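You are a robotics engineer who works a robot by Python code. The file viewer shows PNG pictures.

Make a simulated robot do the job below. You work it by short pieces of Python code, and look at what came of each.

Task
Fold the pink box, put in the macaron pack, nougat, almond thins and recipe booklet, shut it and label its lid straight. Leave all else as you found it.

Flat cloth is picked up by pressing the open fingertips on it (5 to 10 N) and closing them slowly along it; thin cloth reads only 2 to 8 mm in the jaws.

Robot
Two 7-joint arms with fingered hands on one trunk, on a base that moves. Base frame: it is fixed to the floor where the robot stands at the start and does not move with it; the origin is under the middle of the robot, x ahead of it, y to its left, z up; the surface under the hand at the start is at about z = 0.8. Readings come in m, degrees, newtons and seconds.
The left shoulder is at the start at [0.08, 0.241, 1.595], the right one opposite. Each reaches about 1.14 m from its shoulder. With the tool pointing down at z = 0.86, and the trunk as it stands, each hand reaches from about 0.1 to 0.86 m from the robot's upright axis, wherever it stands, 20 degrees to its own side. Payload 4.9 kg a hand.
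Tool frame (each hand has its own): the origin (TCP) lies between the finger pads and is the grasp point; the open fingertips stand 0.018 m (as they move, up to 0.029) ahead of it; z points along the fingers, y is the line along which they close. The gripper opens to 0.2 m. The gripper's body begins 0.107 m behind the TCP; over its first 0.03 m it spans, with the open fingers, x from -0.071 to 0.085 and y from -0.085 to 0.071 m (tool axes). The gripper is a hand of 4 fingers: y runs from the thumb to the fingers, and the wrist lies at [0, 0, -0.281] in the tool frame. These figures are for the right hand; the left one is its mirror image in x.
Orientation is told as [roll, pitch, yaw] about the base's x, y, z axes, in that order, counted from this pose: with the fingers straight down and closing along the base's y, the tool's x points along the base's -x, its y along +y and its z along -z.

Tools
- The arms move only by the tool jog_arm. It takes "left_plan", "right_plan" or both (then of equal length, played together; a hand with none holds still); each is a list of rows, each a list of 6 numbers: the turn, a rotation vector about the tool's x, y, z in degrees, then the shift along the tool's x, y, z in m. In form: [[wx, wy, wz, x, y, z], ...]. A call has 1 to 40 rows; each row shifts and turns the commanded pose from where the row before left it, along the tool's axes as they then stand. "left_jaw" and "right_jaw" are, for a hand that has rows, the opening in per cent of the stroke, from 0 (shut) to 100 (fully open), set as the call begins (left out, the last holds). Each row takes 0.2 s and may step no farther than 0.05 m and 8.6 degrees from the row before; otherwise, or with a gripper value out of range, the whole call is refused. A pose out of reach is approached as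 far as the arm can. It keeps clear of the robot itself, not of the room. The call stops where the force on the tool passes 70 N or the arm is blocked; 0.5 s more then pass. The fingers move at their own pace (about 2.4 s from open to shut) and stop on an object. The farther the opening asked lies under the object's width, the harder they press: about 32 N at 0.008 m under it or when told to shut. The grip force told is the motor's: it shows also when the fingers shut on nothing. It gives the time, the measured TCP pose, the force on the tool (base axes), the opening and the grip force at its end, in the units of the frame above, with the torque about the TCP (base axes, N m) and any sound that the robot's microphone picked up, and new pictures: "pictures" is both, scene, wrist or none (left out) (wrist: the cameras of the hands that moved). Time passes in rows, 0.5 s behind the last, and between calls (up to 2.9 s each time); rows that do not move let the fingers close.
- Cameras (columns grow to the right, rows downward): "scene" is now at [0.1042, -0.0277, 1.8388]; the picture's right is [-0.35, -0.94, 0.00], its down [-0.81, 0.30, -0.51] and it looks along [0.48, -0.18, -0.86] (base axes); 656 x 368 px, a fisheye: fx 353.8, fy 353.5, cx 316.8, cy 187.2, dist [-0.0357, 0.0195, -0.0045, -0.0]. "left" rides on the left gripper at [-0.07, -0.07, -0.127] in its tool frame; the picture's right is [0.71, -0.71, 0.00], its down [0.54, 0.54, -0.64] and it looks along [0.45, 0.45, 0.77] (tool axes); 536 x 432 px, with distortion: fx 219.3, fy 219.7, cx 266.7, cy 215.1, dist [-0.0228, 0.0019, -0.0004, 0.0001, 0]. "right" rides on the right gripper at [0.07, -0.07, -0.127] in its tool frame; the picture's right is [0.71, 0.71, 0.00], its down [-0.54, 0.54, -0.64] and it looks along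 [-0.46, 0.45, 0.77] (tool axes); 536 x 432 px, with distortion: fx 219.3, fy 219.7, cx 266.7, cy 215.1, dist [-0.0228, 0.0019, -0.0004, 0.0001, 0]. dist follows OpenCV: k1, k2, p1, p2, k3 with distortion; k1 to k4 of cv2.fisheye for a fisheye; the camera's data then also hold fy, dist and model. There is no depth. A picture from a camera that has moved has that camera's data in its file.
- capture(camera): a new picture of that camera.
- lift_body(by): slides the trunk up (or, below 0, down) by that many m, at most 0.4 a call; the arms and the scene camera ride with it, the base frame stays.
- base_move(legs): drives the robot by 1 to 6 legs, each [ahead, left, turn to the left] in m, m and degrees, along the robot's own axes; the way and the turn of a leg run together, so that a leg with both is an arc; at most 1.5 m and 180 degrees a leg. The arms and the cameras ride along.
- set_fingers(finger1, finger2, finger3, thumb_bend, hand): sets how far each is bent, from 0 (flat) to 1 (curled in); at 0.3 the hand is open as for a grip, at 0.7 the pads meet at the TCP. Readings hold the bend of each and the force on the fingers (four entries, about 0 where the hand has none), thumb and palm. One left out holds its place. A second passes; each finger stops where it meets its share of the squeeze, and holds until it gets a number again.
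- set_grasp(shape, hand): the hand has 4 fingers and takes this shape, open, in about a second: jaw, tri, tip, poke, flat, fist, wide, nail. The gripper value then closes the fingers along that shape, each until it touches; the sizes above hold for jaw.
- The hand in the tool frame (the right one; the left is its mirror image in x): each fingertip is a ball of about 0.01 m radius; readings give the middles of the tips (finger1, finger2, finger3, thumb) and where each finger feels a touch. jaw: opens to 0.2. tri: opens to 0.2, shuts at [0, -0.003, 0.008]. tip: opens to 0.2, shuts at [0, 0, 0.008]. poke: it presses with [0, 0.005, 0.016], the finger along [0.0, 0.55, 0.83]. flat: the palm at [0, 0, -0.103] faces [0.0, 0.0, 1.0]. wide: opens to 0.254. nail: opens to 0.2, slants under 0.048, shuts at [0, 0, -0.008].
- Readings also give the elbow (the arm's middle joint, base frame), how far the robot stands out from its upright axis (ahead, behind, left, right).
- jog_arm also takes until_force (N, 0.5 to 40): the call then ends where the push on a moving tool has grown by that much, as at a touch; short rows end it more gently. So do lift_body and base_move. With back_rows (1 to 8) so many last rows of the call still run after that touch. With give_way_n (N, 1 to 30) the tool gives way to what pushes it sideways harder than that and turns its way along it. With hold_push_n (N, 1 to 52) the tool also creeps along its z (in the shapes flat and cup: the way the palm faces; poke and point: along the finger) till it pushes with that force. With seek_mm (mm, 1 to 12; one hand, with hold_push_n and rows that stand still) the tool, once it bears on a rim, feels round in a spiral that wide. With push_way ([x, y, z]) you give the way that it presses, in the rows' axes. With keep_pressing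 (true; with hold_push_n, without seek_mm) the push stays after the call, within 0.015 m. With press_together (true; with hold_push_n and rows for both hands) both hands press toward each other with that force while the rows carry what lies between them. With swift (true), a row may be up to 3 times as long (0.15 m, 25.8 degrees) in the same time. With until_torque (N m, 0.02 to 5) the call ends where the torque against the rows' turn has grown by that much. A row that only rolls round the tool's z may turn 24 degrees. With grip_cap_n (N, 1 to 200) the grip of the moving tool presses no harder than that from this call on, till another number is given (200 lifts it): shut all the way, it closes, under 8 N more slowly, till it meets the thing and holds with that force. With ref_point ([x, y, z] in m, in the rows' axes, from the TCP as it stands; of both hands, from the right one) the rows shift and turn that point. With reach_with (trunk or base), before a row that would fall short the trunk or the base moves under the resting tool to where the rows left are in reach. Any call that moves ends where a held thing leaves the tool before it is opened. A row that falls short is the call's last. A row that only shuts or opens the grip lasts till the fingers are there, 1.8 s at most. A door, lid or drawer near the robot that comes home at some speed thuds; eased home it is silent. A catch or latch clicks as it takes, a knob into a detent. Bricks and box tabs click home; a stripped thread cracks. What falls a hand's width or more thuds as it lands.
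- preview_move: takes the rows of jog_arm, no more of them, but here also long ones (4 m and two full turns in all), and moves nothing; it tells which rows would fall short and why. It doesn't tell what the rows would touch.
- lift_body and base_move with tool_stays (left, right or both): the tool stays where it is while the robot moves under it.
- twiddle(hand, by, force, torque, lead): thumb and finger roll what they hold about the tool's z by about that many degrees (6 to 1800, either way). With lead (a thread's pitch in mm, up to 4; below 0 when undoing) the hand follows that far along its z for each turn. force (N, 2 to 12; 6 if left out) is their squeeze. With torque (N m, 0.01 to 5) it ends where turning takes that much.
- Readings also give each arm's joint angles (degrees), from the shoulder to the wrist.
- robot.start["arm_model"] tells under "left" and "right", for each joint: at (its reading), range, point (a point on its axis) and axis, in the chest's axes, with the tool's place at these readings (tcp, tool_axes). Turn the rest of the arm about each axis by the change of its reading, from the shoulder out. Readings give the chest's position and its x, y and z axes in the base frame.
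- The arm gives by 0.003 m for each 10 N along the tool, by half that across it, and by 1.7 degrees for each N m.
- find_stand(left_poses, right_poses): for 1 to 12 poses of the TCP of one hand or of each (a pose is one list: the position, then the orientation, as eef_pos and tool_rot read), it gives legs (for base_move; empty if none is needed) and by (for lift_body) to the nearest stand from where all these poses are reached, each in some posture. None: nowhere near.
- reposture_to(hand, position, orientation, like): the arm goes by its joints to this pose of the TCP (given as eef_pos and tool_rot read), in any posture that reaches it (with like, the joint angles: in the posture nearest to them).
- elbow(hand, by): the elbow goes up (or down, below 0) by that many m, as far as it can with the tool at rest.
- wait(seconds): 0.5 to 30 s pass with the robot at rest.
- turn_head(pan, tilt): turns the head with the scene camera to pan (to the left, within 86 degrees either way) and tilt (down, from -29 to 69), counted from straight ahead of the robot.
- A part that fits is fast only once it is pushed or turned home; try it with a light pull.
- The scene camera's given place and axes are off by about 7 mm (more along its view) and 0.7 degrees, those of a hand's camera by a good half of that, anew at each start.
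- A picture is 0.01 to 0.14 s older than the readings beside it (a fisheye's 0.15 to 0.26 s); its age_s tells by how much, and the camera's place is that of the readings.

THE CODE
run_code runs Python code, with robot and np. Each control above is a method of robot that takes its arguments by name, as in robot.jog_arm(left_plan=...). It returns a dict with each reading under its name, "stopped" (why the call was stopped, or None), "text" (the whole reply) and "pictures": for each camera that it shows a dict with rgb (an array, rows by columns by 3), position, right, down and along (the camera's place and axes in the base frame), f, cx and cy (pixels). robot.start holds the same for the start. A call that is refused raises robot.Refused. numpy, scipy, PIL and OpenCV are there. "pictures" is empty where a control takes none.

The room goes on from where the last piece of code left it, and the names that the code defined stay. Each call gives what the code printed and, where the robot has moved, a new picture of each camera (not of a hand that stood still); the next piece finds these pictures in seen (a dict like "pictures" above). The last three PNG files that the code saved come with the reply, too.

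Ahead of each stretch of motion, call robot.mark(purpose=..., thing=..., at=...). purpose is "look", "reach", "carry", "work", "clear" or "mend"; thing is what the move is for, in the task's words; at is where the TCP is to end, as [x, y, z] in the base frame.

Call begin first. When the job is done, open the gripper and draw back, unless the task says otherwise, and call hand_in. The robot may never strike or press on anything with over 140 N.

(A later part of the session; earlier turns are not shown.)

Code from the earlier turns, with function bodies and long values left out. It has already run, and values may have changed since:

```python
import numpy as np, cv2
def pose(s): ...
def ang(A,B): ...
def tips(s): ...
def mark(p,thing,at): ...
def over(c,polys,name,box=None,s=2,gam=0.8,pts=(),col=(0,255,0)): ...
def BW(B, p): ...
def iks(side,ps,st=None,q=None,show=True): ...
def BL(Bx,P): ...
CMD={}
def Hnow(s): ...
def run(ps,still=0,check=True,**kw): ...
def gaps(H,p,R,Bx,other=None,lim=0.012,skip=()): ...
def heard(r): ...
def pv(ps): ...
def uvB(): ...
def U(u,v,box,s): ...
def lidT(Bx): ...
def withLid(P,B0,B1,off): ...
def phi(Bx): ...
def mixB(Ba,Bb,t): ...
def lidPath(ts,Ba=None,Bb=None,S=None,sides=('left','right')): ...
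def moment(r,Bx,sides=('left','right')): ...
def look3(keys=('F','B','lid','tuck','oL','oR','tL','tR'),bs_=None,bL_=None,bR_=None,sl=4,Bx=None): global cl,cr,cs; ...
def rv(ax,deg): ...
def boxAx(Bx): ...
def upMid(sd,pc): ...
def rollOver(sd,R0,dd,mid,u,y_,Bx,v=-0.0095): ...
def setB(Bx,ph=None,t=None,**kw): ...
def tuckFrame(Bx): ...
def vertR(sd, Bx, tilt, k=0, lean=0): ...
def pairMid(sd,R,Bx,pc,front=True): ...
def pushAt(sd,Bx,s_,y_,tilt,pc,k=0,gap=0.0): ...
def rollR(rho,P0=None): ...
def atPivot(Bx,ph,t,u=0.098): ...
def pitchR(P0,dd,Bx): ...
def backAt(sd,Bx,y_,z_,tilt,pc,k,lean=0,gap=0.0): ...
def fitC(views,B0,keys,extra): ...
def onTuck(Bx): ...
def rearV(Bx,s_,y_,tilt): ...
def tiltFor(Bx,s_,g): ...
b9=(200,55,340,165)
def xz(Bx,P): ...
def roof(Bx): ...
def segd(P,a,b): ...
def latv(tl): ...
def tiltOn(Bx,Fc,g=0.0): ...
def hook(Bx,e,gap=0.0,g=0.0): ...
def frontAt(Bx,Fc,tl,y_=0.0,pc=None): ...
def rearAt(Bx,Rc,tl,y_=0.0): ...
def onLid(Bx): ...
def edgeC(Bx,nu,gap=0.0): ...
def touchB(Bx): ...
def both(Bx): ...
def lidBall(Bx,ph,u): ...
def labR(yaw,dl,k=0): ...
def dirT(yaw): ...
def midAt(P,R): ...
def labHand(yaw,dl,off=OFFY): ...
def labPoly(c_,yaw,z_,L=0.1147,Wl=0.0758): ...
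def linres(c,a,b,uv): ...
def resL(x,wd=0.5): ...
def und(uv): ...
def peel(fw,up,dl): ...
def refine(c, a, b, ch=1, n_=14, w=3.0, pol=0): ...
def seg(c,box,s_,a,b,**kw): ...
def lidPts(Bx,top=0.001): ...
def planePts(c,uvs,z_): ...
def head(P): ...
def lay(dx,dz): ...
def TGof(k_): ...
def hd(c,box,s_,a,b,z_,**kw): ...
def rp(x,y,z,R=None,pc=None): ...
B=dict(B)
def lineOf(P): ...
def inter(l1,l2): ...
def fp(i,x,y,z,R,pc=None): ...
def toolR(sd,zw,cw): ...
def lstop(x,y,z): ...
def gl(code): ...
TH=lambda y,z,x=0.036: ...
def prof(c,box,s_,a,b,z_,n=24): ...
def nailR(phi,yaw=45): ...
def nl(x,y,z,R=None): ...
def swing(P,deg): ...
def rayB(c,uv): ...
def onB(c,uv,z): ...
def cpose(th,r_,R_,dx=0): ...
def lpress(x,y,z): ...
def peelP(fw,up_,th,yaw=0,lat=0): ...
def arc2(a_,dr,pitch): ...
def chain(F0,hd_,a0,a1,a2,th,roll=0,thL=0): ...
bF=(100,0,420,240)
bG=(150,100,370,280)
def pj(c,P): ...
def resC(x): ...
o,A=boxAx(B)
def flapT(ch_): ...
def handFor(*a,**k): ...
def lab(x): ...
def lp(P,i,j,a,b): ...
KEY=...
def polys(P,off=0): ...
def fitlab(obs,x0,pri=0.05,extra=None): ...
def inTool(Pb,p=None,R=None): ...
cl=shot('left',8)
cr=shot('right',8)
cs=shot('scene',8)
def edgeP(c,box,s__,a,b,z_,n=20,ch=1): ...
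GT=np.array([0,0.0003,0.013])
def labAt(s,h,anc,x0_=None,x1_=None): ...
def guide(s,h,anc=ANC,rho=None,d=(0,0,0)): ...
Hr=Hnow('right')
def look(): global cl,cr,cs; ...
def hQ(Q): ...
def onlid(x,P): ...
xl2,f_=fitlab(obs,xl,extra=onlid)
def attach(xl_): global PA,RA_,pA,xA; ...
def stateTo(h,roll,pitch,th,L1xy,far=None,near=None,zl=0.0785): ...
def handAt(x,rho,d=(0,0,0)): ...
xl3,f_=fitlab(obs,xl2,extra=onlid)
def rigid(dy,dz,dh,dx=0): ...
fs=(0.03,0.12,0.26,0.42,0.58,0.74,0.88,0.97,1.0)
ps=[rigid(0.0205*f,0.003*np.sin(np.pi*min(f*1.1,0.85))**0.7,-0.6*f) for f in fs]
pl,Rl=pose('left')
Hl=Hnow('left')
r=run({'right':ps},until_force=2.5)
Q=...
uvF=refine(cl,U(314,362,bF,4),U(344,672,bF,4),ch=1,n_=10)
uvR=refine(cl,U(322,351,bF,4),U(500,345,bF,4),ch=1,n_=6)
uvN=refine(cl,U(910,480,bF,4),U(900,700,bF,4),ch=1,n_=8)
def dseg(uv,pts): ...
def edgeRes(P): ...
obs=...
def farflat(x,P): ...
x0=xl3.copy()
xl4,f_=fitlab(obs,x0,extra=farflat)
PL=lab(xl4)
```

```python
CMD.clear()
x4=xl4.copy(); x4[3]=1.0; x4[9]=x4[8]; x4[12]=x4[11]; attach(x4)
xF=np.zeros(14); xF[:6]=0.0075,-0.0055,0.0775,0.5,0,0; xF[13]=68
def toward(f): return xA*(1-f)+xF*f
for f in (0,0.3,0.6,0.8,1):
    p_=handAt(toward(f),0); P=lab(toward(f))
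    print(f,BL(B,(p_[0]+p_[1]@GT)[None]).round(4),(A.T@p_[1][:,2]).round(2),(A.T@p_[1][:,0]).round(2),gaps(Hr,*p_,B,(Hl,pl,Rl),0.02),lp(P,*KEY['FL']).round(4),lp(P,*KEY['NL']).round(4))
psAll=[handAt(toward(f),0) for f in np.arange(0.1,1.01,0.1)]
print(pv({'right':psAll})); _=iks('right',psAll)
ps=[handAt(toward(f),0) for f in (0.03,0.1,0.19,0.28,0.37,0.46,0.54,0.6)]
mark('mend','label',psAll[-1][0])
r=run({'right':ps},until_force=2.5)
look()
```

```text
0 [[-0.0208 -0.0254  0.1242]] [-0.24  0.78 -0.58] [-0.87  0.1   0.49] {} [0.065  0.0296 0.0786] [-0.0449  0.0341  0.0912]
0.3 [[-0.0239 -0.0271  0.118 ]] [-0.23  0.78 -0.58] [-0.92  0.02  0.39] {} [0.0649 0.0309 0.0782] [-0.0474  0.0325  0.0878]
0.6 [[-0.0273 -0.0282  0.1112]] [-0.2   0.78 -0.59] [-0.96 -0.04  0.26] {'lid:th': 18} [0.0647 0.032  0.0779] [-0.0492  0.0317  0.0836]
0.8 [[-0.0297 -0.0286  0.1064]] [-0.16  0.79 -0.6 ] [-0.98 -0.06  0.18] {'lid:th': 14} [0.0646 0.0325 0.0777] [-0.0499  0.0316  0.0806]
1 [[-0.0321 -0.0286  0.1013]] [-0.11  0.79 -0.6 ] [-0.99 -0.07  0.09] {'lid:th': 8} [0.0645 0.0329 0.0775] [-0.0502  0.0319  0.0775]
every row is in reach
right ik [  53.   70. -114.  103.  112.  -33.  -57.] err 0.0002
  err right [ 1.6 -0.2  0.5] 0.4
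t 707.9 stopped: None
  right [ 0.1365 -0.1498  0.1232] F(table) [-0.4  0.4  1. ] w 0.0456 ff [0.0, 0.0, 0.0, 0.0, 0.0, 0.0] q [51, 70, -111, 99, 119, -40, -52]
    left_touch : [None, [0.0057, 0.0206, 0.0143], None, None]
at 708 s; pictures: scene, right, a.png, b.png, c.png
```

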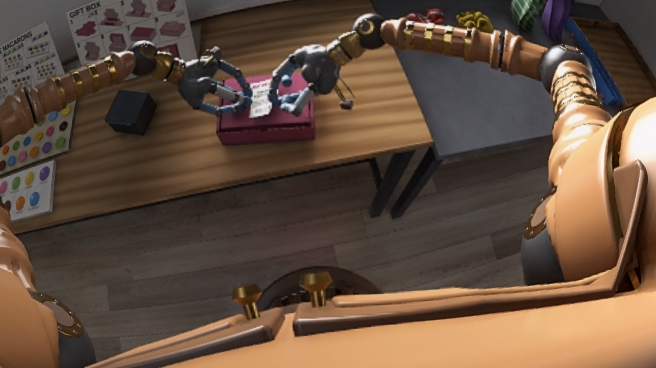

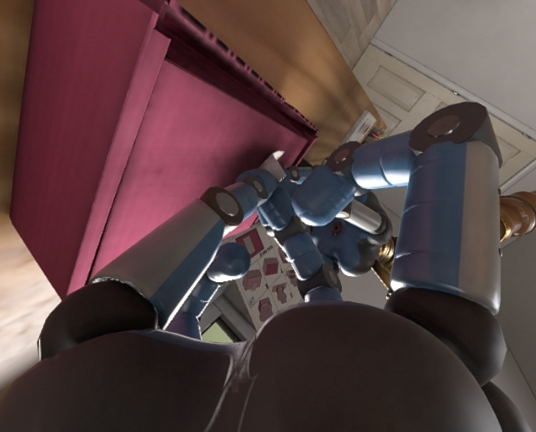

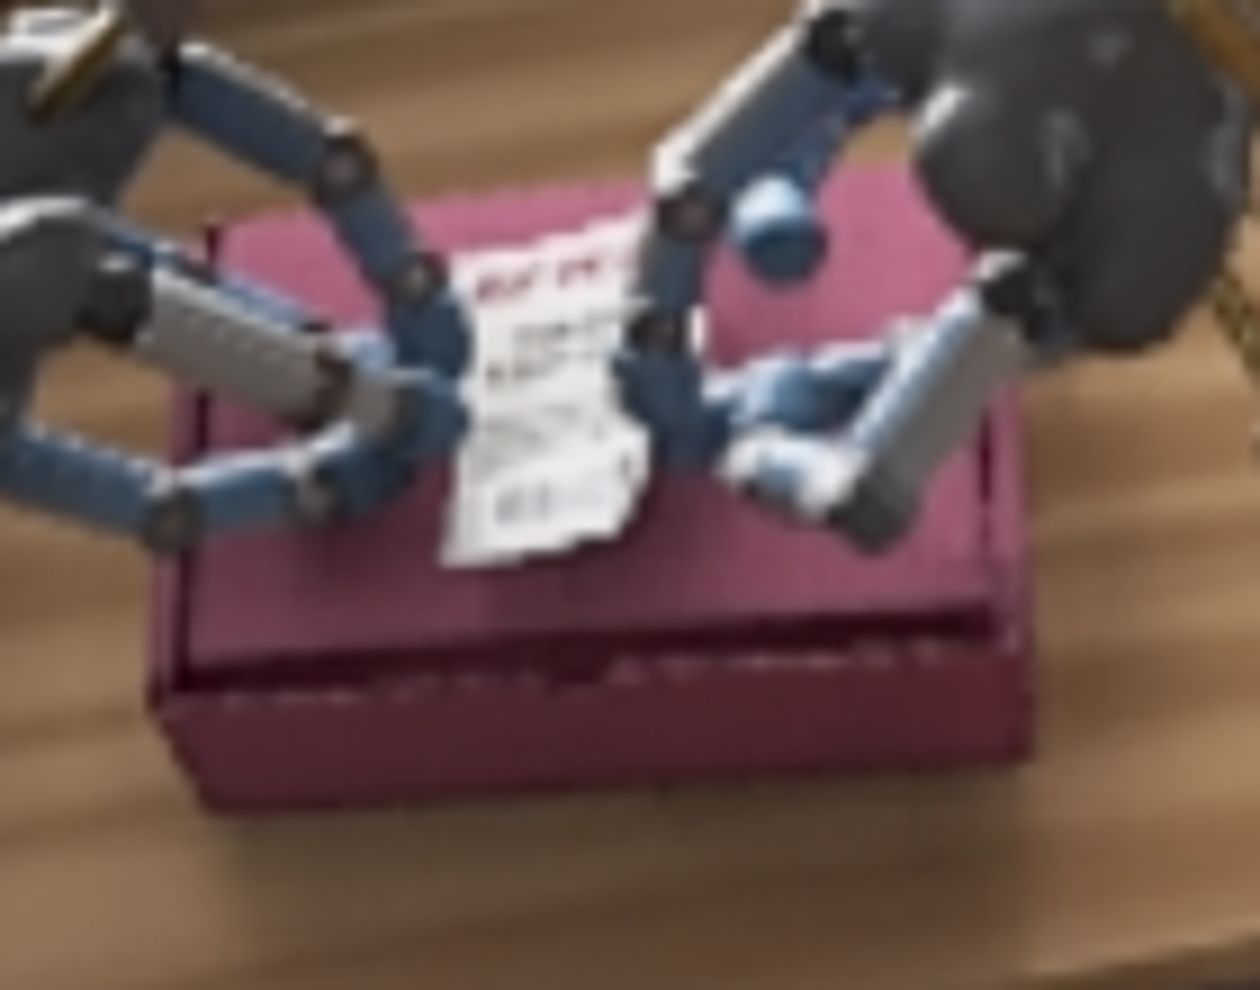

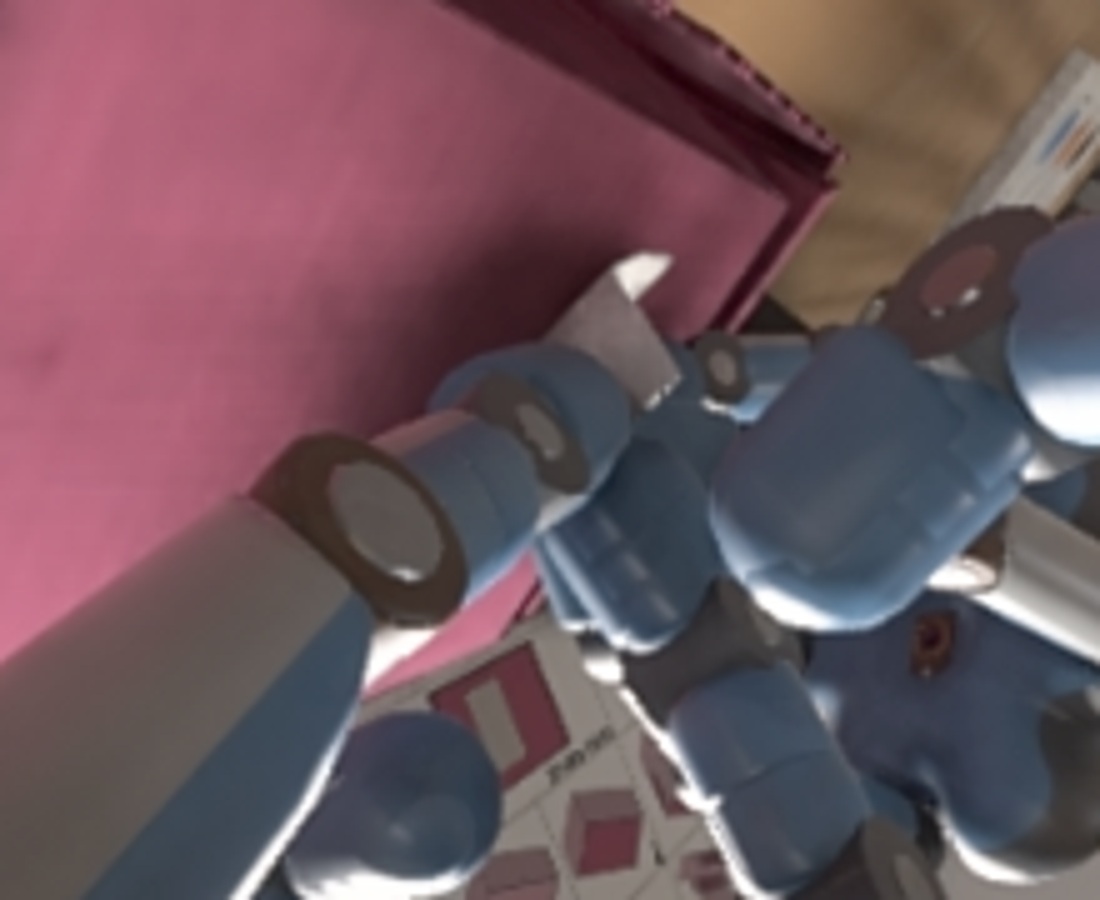

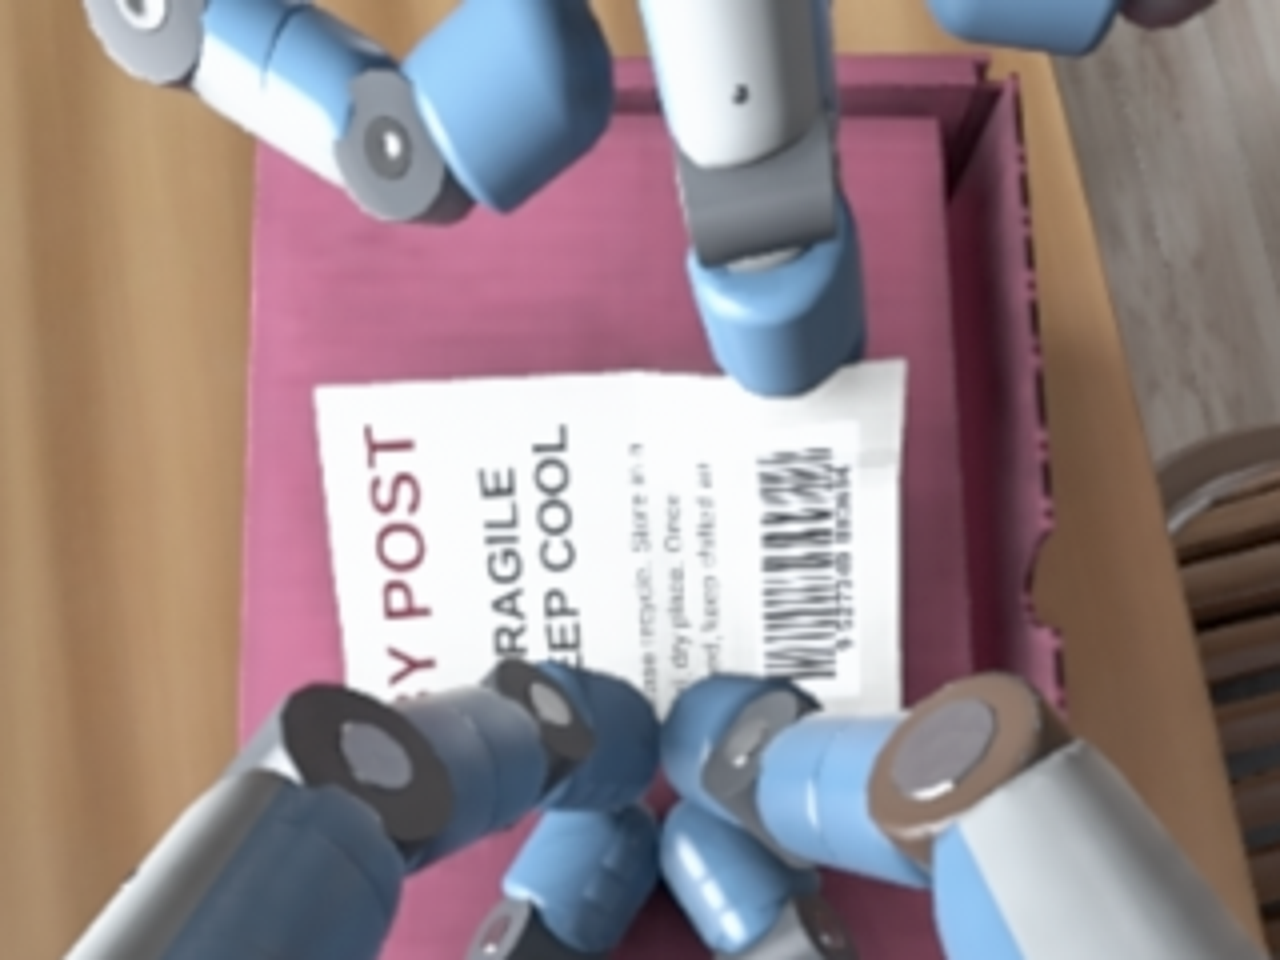

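```python
for z_ in (0.090,0.095):
    Q=edgeP(cl,bF,4,(325,387),(635,372),z_,18); print(z_,hQ(Q[:10]),hQ(Q[10:]),hQ(Q),Q[[0,9,-1],:2].round(4).tolist())
uvF=refine(cl,U(316,398,bF,4),U(345,674,bF,4),ch=1,n_=10)
uvR=refine(cl,U(325,387,bF,4),U(500,378,bF,4),ch=1,n_=6)
uvN=refine(cl,U(901,480,bF,4),U(902,700,bF,4),ch=1,n_=8)
obs=[(cl,bF,4,dict(FR=(314,388),NR=(906,359),AP=(901,462)),1,None),
     (cr,bG,5,dict(NL=(672,258),AL=(640,252),AP=(612,270),NR=(682,378)),1,14),
     (cs,b9,9,dict(FL=(457,260),NL=(441,567),AP=(617,535),NR=(650,432)),0.7,17)]
def farflat2(x,P): return [1500*(lp(P,0,0,1,1)[2]-0.078),1500*(lp(P,0,0,-1,1)[2]-0.078),1500*(lp(P,1,0,1,1)[2]-0.078),0.3*(x[11]-x[12]),0.2*(x[11]+3)]+edgeRes(P)
x0=np.r_[toward(0.6),xl4[14:]]
xl5,f_=fitlab(obs,x0,extra=farflat2); print(xl5.round(4)); print(f_.round(1))
PL=lab(xl5); print({k:lp(PL,*v).round(4).tolist() for k,v in KEY.items()})
pR,RR=pose('right'); print(np.array([inTool(lp(PL,2,2,a,b)) for a,b in ((-1,1),(-1,-1),(1,-1),(1,1))]).round(4))
_=over(cl,polys(PL),'c.png',bF,4);  _=over(cs,polys(PL,xl5[17:20]),'a.png',b9,9)
```

```text
0.09 1.8 2.09 1.81 [[0.0688, -0.0434], [0.0347, -0.0444], [0.0045, -0.0456]]
0.095 1.8 2.09 1.81 [[0.0667, -0.0401], [0.0336, -0.0411], [0.0044, -0.0422]]
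[ 0.0093 -0.006   0.0828  3.3985 15.3265 -0.604   0.0292 11.0916 11.1198
 11.5964  7.8922 -4.9497 -4.8159 57.5209 -0.0024  0.0002 -0.0032 -0.0041
  0.0008  0.0012]
[ 0.1 -0.  -0.4 -0.8 -1.2  2.   0.5 -0.6 -0.3  0.5 -0.8 -0.1  0.8  0.6
 -0.3 -0.5  0.8 -0.5  0.4 -1.1 -0.9  2.   0.   0.6  0.6  0.6  0.4 -0.2
 -0.2  0.6 -1.   0.1 -1.3 -0.2  0.   0.1  0.3 -0.4 -0.  -0.  -0.4 -0.4
 -0.3 -0.1  0.1  0.3 -0.  -0.  -0.  -0.3  0.  -0.4  0.1 -0.1  0.4  0.3
  0.7  0.4  0.2  0.  -0.1 -0.3 -0.6 -0.5 -0.4]
{'FL': [0.0642, 0.0348, 0.0782], 'FR': [0.0687, -0.0394, 0.0913], 'NL': [-0.049, 0.0296, 0.0826], 'NR': [-0.0424, -0.0271, 0.1164], 'AP': [-0.0467, -0.0198, 0.0926], 'AL': [-0.0482, 0.0046, 0.0859], 'L1': [0.0261, 0.0325, 0.078], 'L2': [-0.0121, 0.0301, 0.0776], 'R1': [0.0306, -0.0418, 0.0909], 'R2': [-0.0076, -0.0442, 0.0905]}
[[ 0.015  -0.0129  0.0348]
 [ 0.0173  0.0015  0.0142]
 [-0.0207  0.0034  0.0113]
 [-0.023  -0.011   0.0319]]
at 708 s; pictures: c.png, a.png
```

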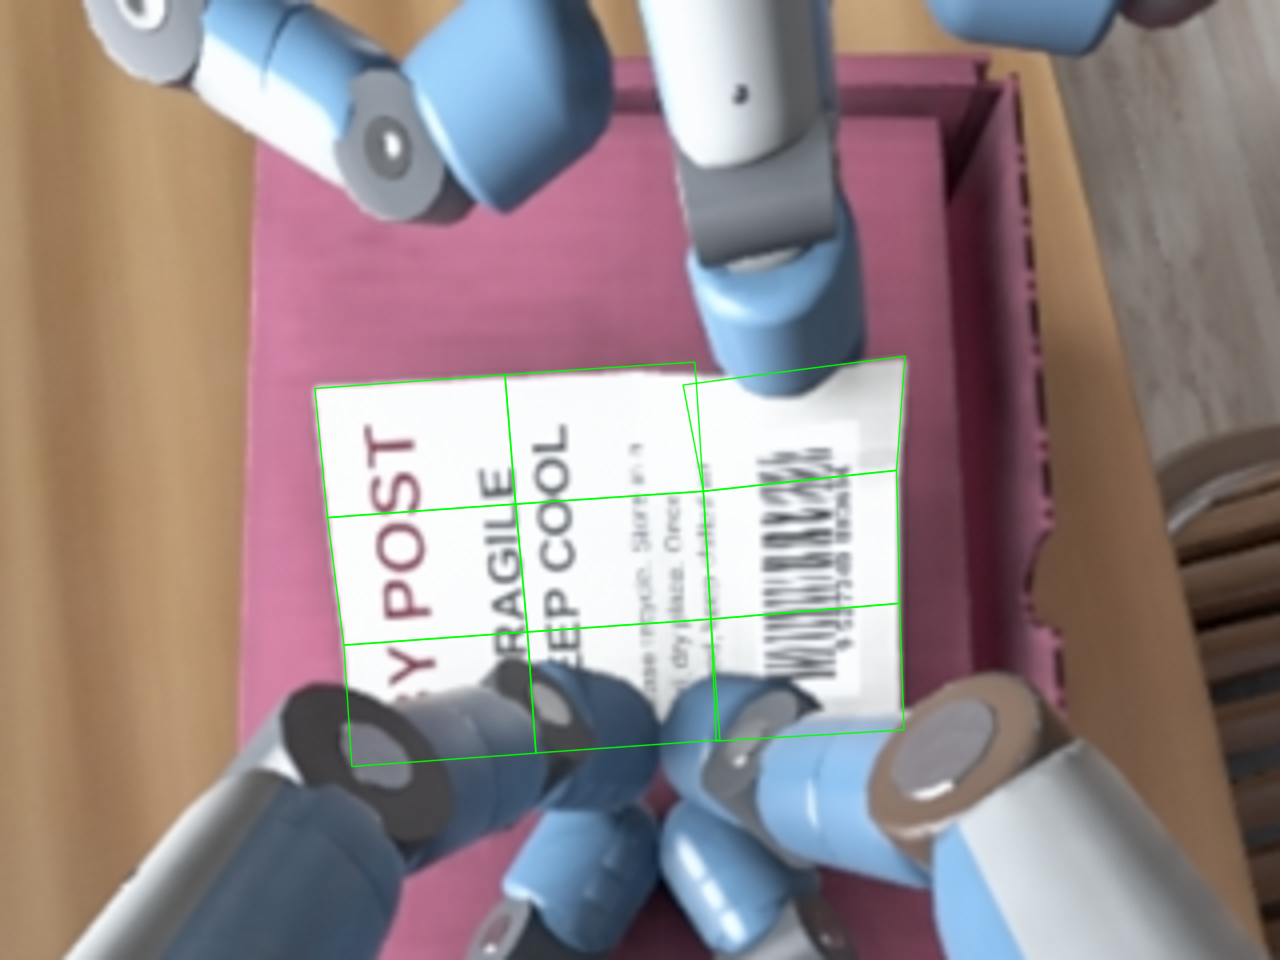

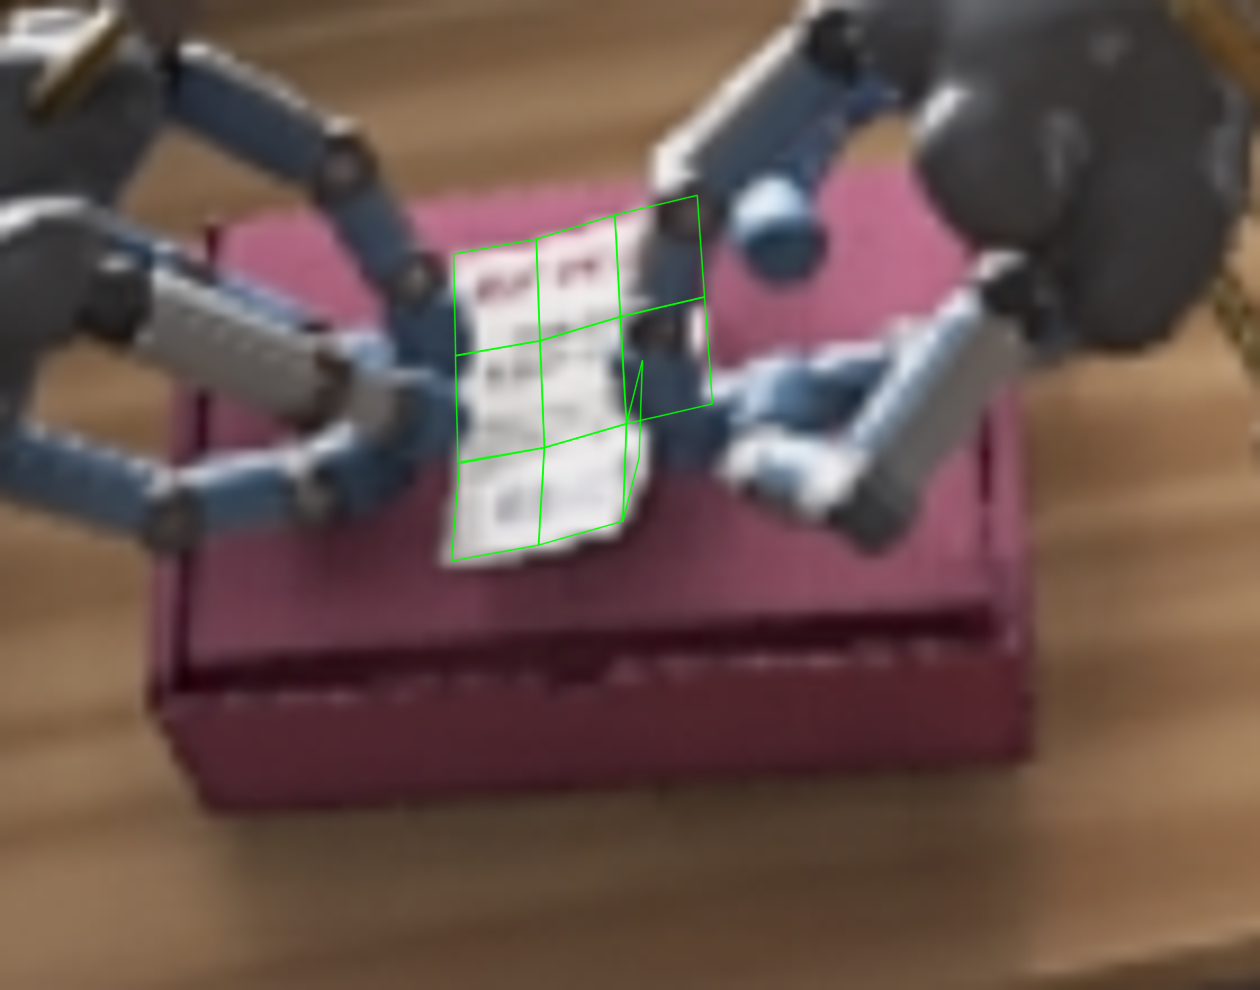

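```python
CMD.clear()
x5=xl5.copy(); x5[3]=3.1; attach(x5)
def rigid2(dh,d):
    c=BW(B,[0.009,0.0,0.08]).ravel(); Q=rv([0,0,1],dh)
    return (c+Q@(pA-c)+A@np.array(d),Q@RA_)
ps=[rigid2(-2.7*f,np.array([-0.001,0.0005,0])*f) for f in (0.15,0.45,0.8,1.0)]
mark('mend','label',ps[-1][0])
r=run({'right':ps},until_force=2.5)
print('turned',round(ang(pose('right')[1],RA_),2))
look()
for z_ in (0.092,):
    Q=edgeP(cl,bF,4,(335,378),(640,376),z_,18); print(z_,hQ(Q[:10]),hQ(Q[10:]),hQ(Q),Q[[0,9,-1],:2].round(4).tolist())
```

```text
err right [ 0.3 -0.8  0.6] 0.4
t 709.1 stopped: None
  right [ 0.1344 -0.1481  0.1238] F(table) [ 0.4  0.3 -0.1] w 0.0456 ff [0.0, 0.1, 0.0, 0.1, 0.1, 0.0] q [52, 71, -113, 101, 117, -36, -49]
    left_touch : [None, [0.0067, 0.0201, 0.0139], None, None]
turned 2.46
0.092 -0.93 -0.44 -0.58 [[0.0658, -0.0451], [0.0326, -0.0447], [0.0033, -0.0444]]
at 709 s; pictures: scene, a.png, b.png, c.png
```

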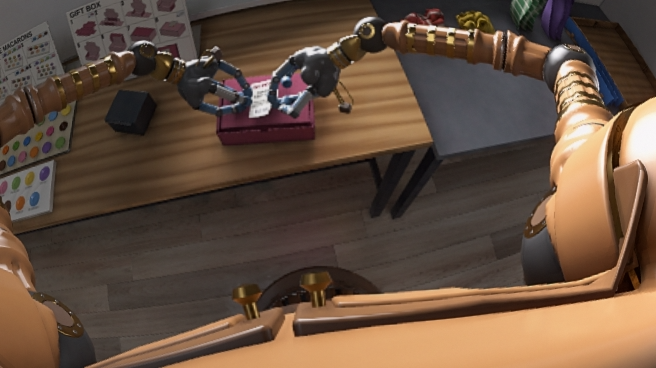

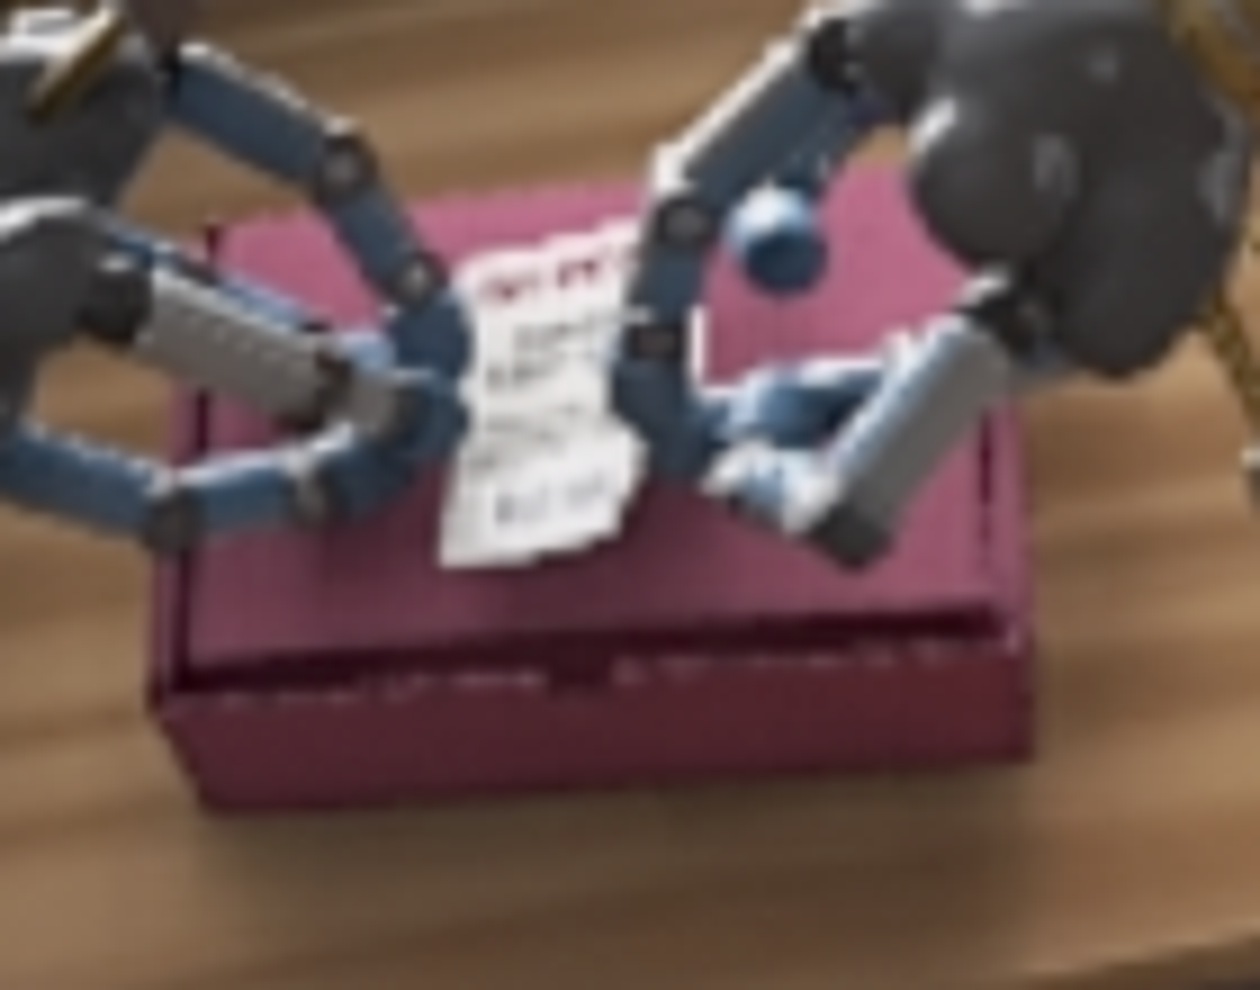

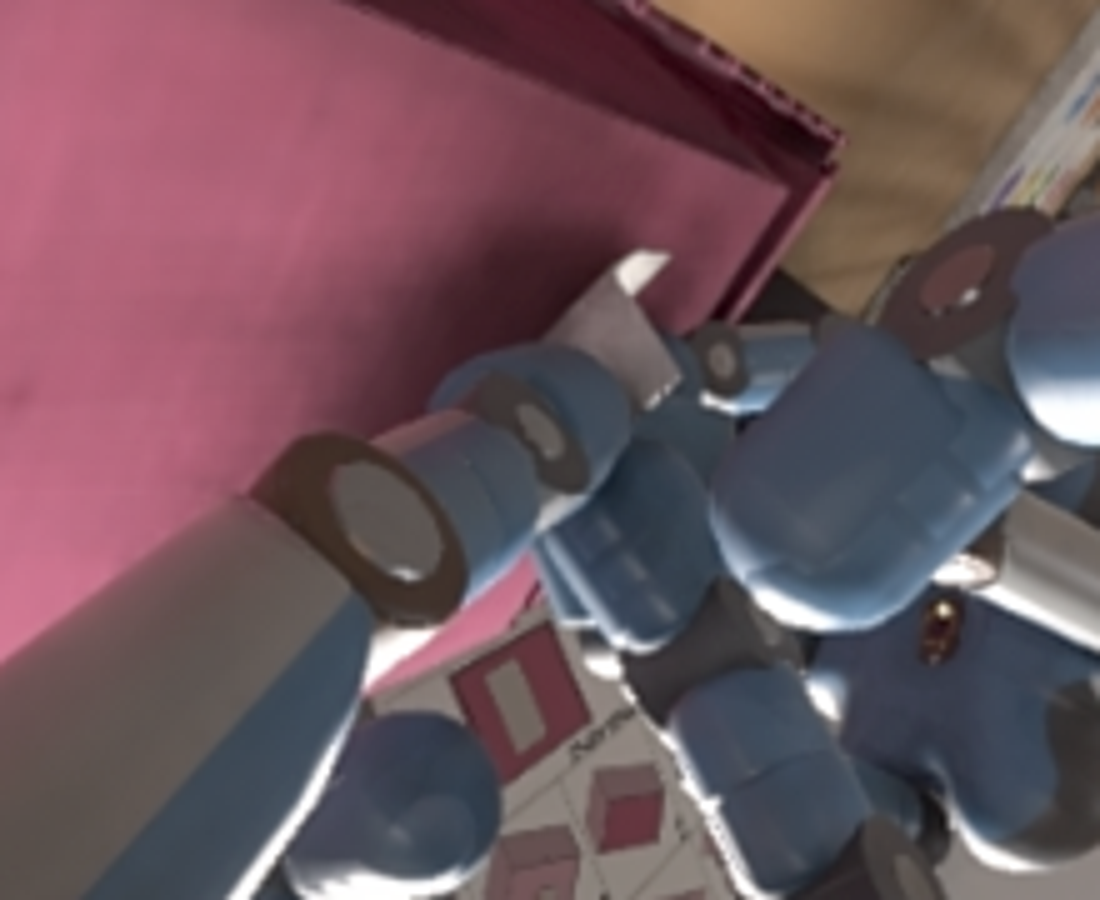

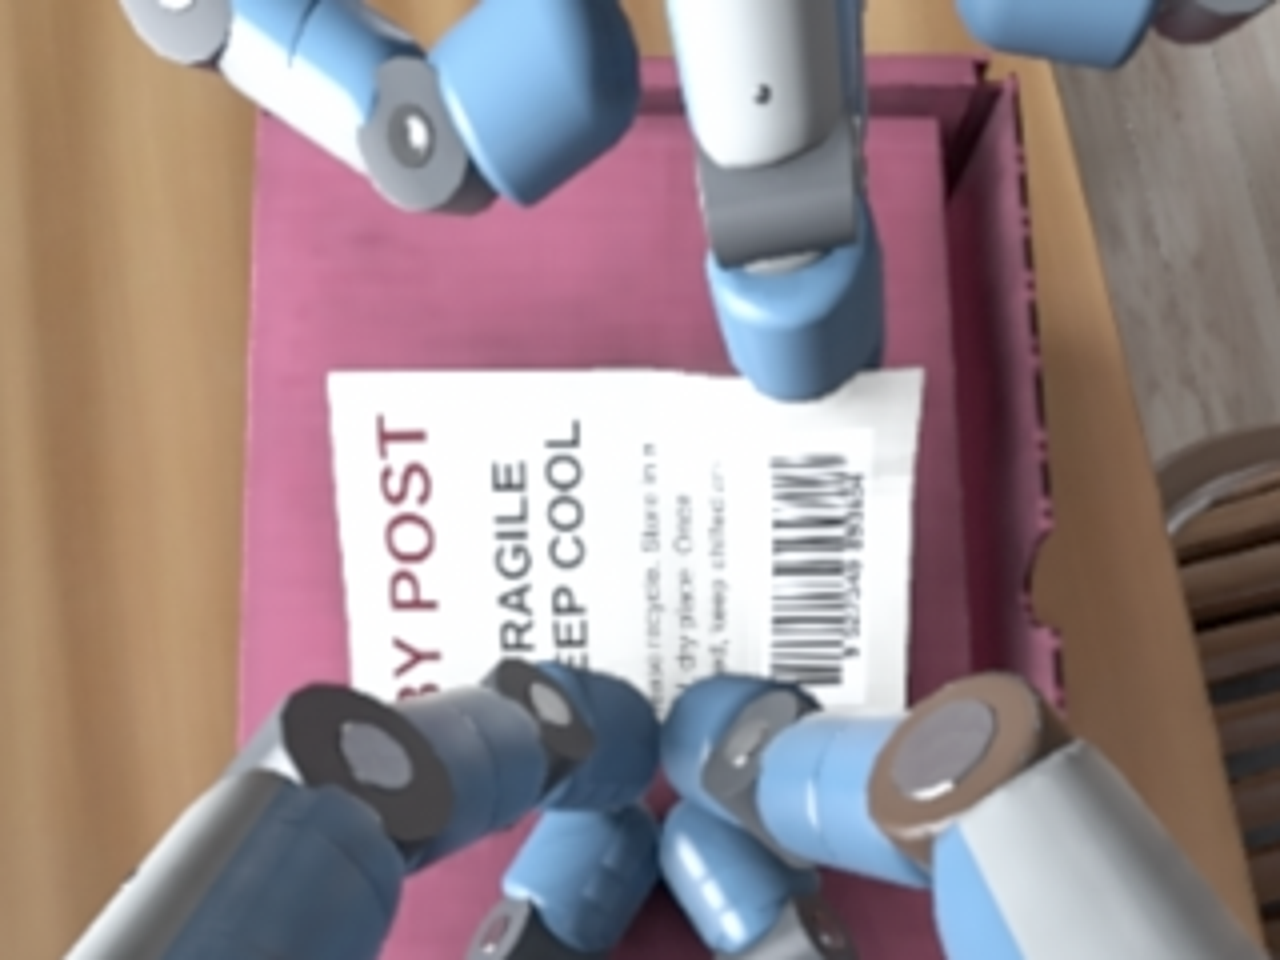

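```python
CMD.clear()
x6=xl5.copy(); x6[3]=0.7; x6[0]-=0.001; x6[1]-=0.0004; x6[2]+=0.0005; attach(x6)
xF=np.zeros(14); xF[:6]=0.0083,-0.006,0.0770,0.5,0,-1.0; xF[13]=70
for f in (0,0.6,1):
    p_=handAt(toward(f),0); P=lab(toward(f))
    print(f,BL(B,(p_[0]+p_[1]@GT)[None]).round(4),(A.T@p_[1][:,2]).round(2),(A.T@p_[1][:,0]).round(2),gaps(Hr,*p_,B,(Hl,pl,Rl),0.02),lp(P,*KEY['FL']).round(4),lp(P,*KEY['NL']).round(4))
ps=[handAt(toward(f),0) for f in (0.05,0.17,0.31,0.45,0.56,0.62)]
mark('mend','label',handAt(xF,0)[0])
r=run({'right':ps},until_force=2.5)
look()
Q=edgeP(cl,bF,4,(350,405),(640,405),0.082,18); print(hQ(Q[:10]),hQ(Q[10:]),hQ(Q),Q[[0,9,-1],:2].round(4).tolist())
```

```text
0 [[-0.0276 -0.0267  0.1123]] [-0.16  0.79 -0.59] [-0.96  0.    0.26] {'lid:th': 20} [0.0651 0.0318 0.0787] [-0.0483  0.0319  0.0831]
0.6 [[-0.0303 -0.0281  0.1045]] [-0.12  0.8  -0.58] [-0.99 -0.04  0.15] {'lid:th': 12} [0.0652 0.0323 0.0783] [-0.0493  0.0313  0.0789]
1 [[-0.0322 -0.0285  0.099 ]] [-0.08  0.81 -0.58] [-1.   -0.05  0.07] {'lid:f2': 19, 'lid:th': 6, 'eFR:th': 19, 'tR:th': 20, 'iR:th': 20} [0.0653 0.0324 0.078 ] [-0.0494  0.0314  0.076 ]
  err right [-0.2  0.8 -0.9] 0.5
t 710.8 stopped: None
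  right [ 0.1307 -0.1484  0.1147] F(table) [-0.1  0.6 -0.1] w 0.0456 ff [0.0, 0.1, 0.1, 0.0, 0.1, 0.0] q [54, 70, -114, 103, 113, -33, -54]
    left_touch : [None, [0.0052, 0.0212, 0.0142], None, None]
-1.17 -0.93 -1.04 [[0.0664, -0.0465], [0.0331, -0.0458], [0.0037, -0.0453]]
at 711 s; pictures: scene, right, a.png, b.png, c.png
```

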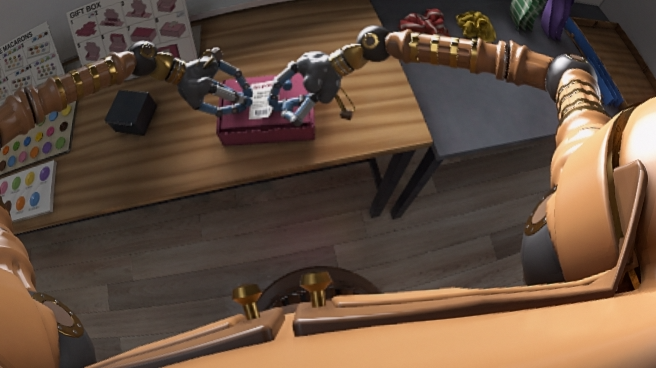

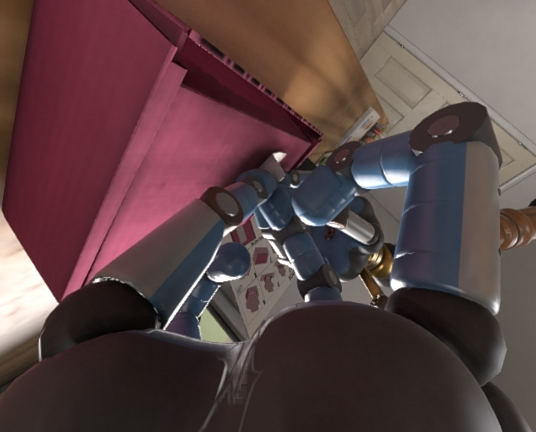

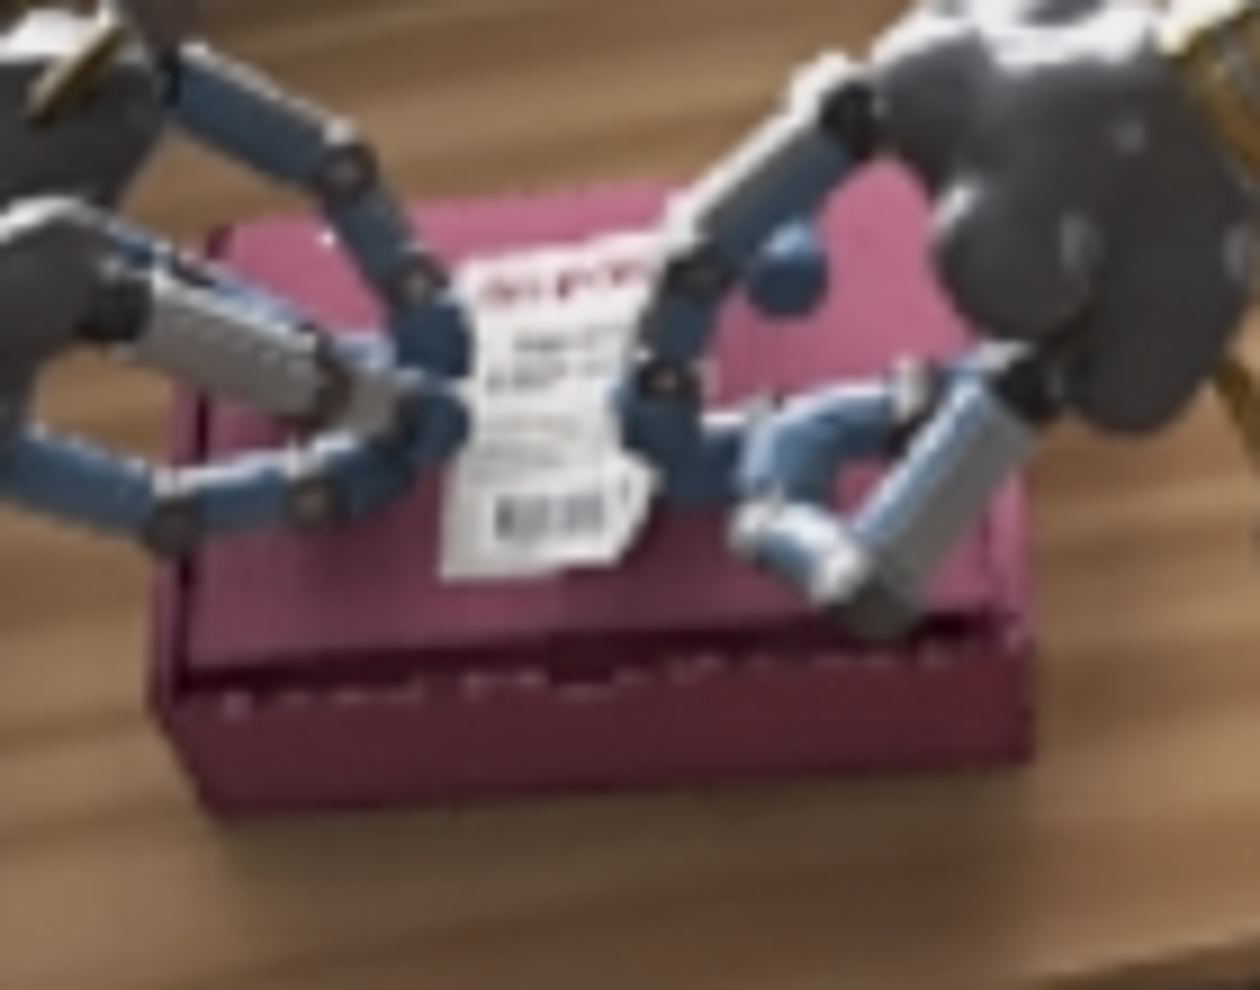

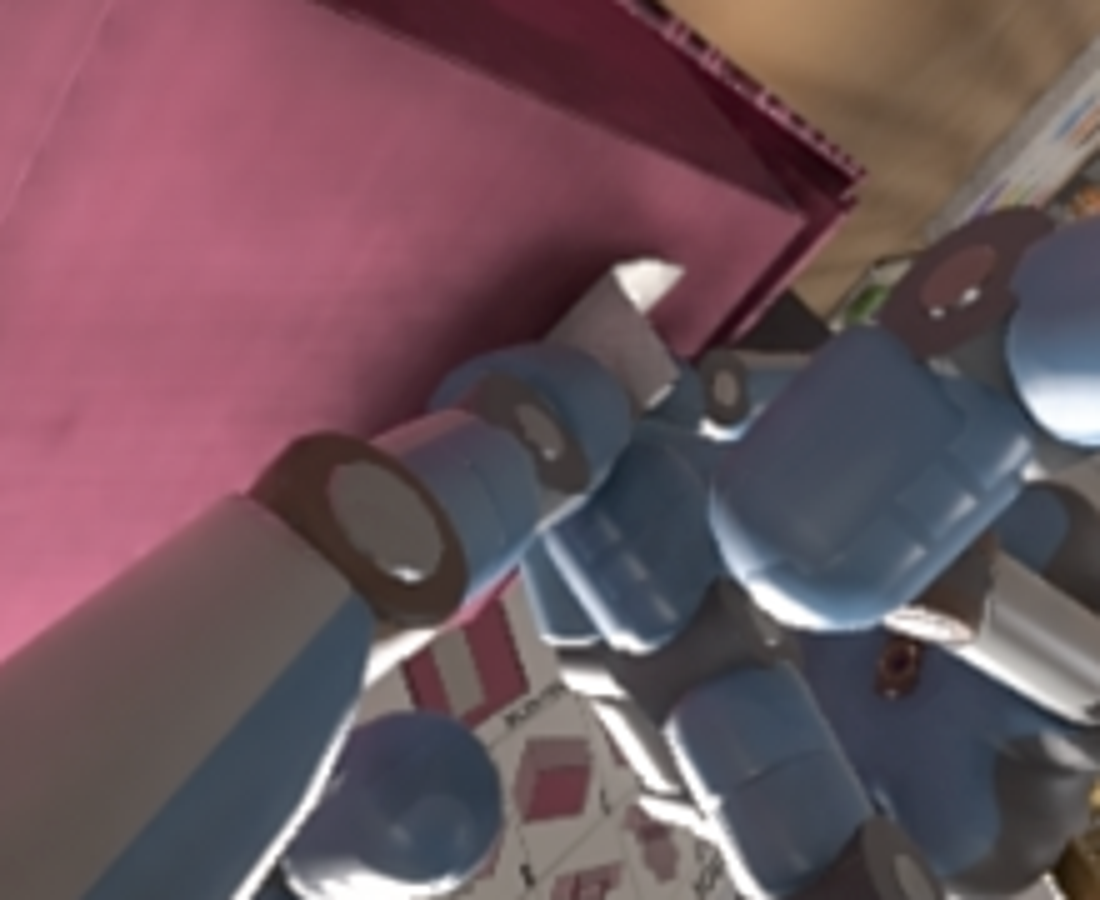

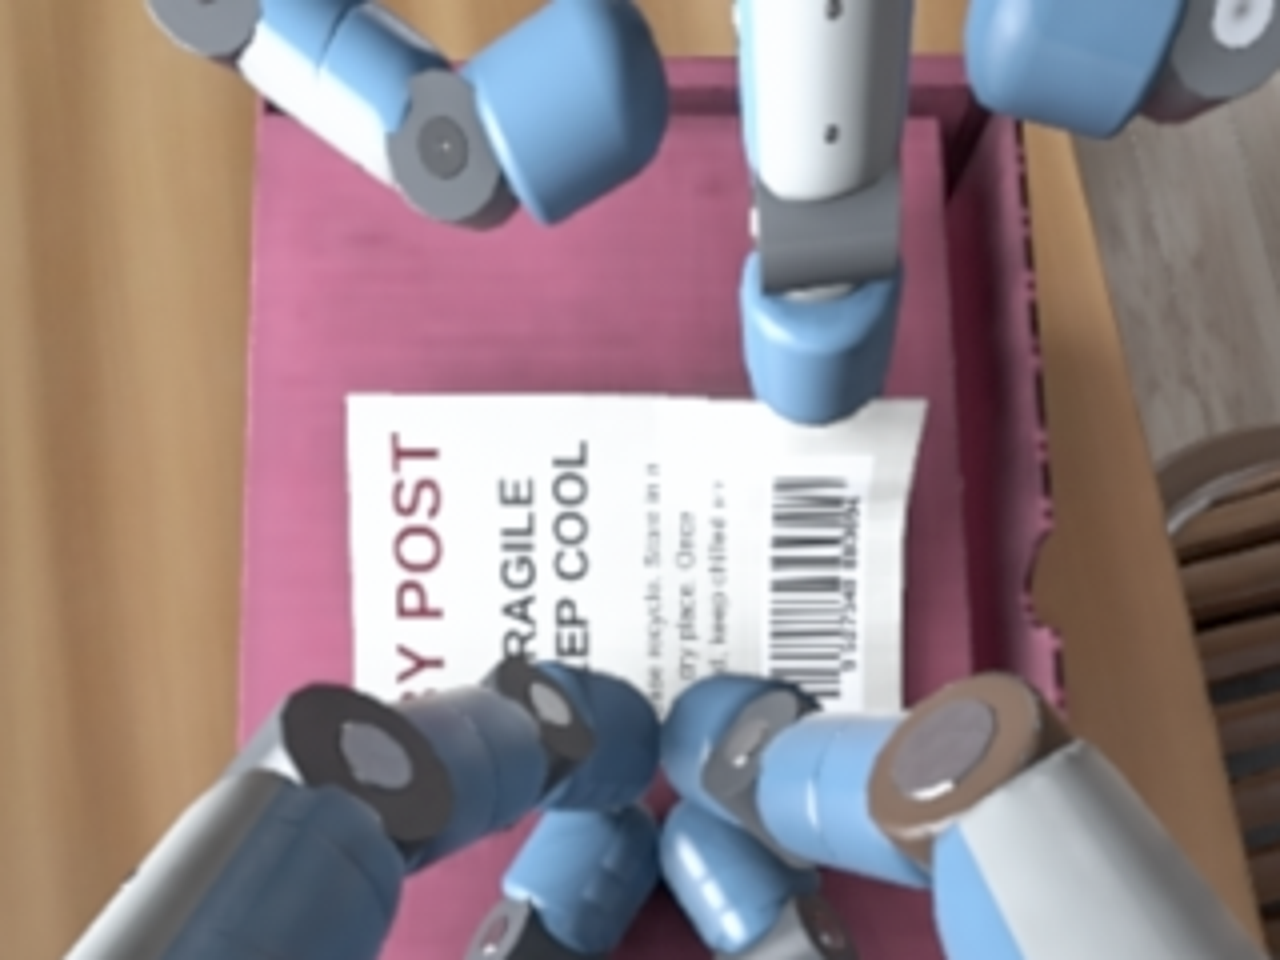

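```python
ps=[handAt(toward(f),0) for f in (0.72,0.82,0.9,0.97,1.03,1.08)]
mark('mend','label',ps[-1][0])
r=run({'right':ps},still=2,until_force=2)
print(r.get('right_mean force'),r.get('left_mean force'),heard(r))
pR,RR=pose('right'); print(BL(B,(pR+RR@GT)[None]).round(4))
look()
Q=edgeP(cl,bF,4,(368,412),(640,414),0.077,18); print(hQ(Q[:10]),hQ(Q[10:]),hQ(Q),Q[[0,9,-1],:2].round(4).tolist())
print('label far',hd(cl,bF,4,(359,420),(357,675),0.0775,ch=1),'lid far',hd(cl,bF,4,(257,140),(241,700),0.0775,ch=2))
```

```text
err right [-1.  -0.8 -0.1] 0.4
t 712.6 stopped: None
  right [ 0.127  -0.1502  0.109 ] F(table) [0.3 0.1 0.5] w 0.0456 ff [0.0, 0.0, 0.0, 0.1, 0.0, 0.1] q [55, 68, -115, 104, 110, -31, -57]
    left_touch : [None, [0.0063, 0.0209, 0.0137], None, None]
[0.35, 0.08, 0.47] [0.76, -0.4, 2.39] []
[[-0.0335 -0.0296  0.0978]]
-1.35 -1.05 -1.18 [[0.0643, -0.0476], [0.0322, -0.0468], [0.0039, -0.0463]]
label far ((np.float64(-7.95), 0.11), array([ 0.2276, -0.1402,  0.0775])) lid far ((np.float64(-8.77), 0.14), array([ 0.2485, -0.1747,  0.0775]))
at 713 s; pictures: scene, right, a.png, b.png, c.png
```

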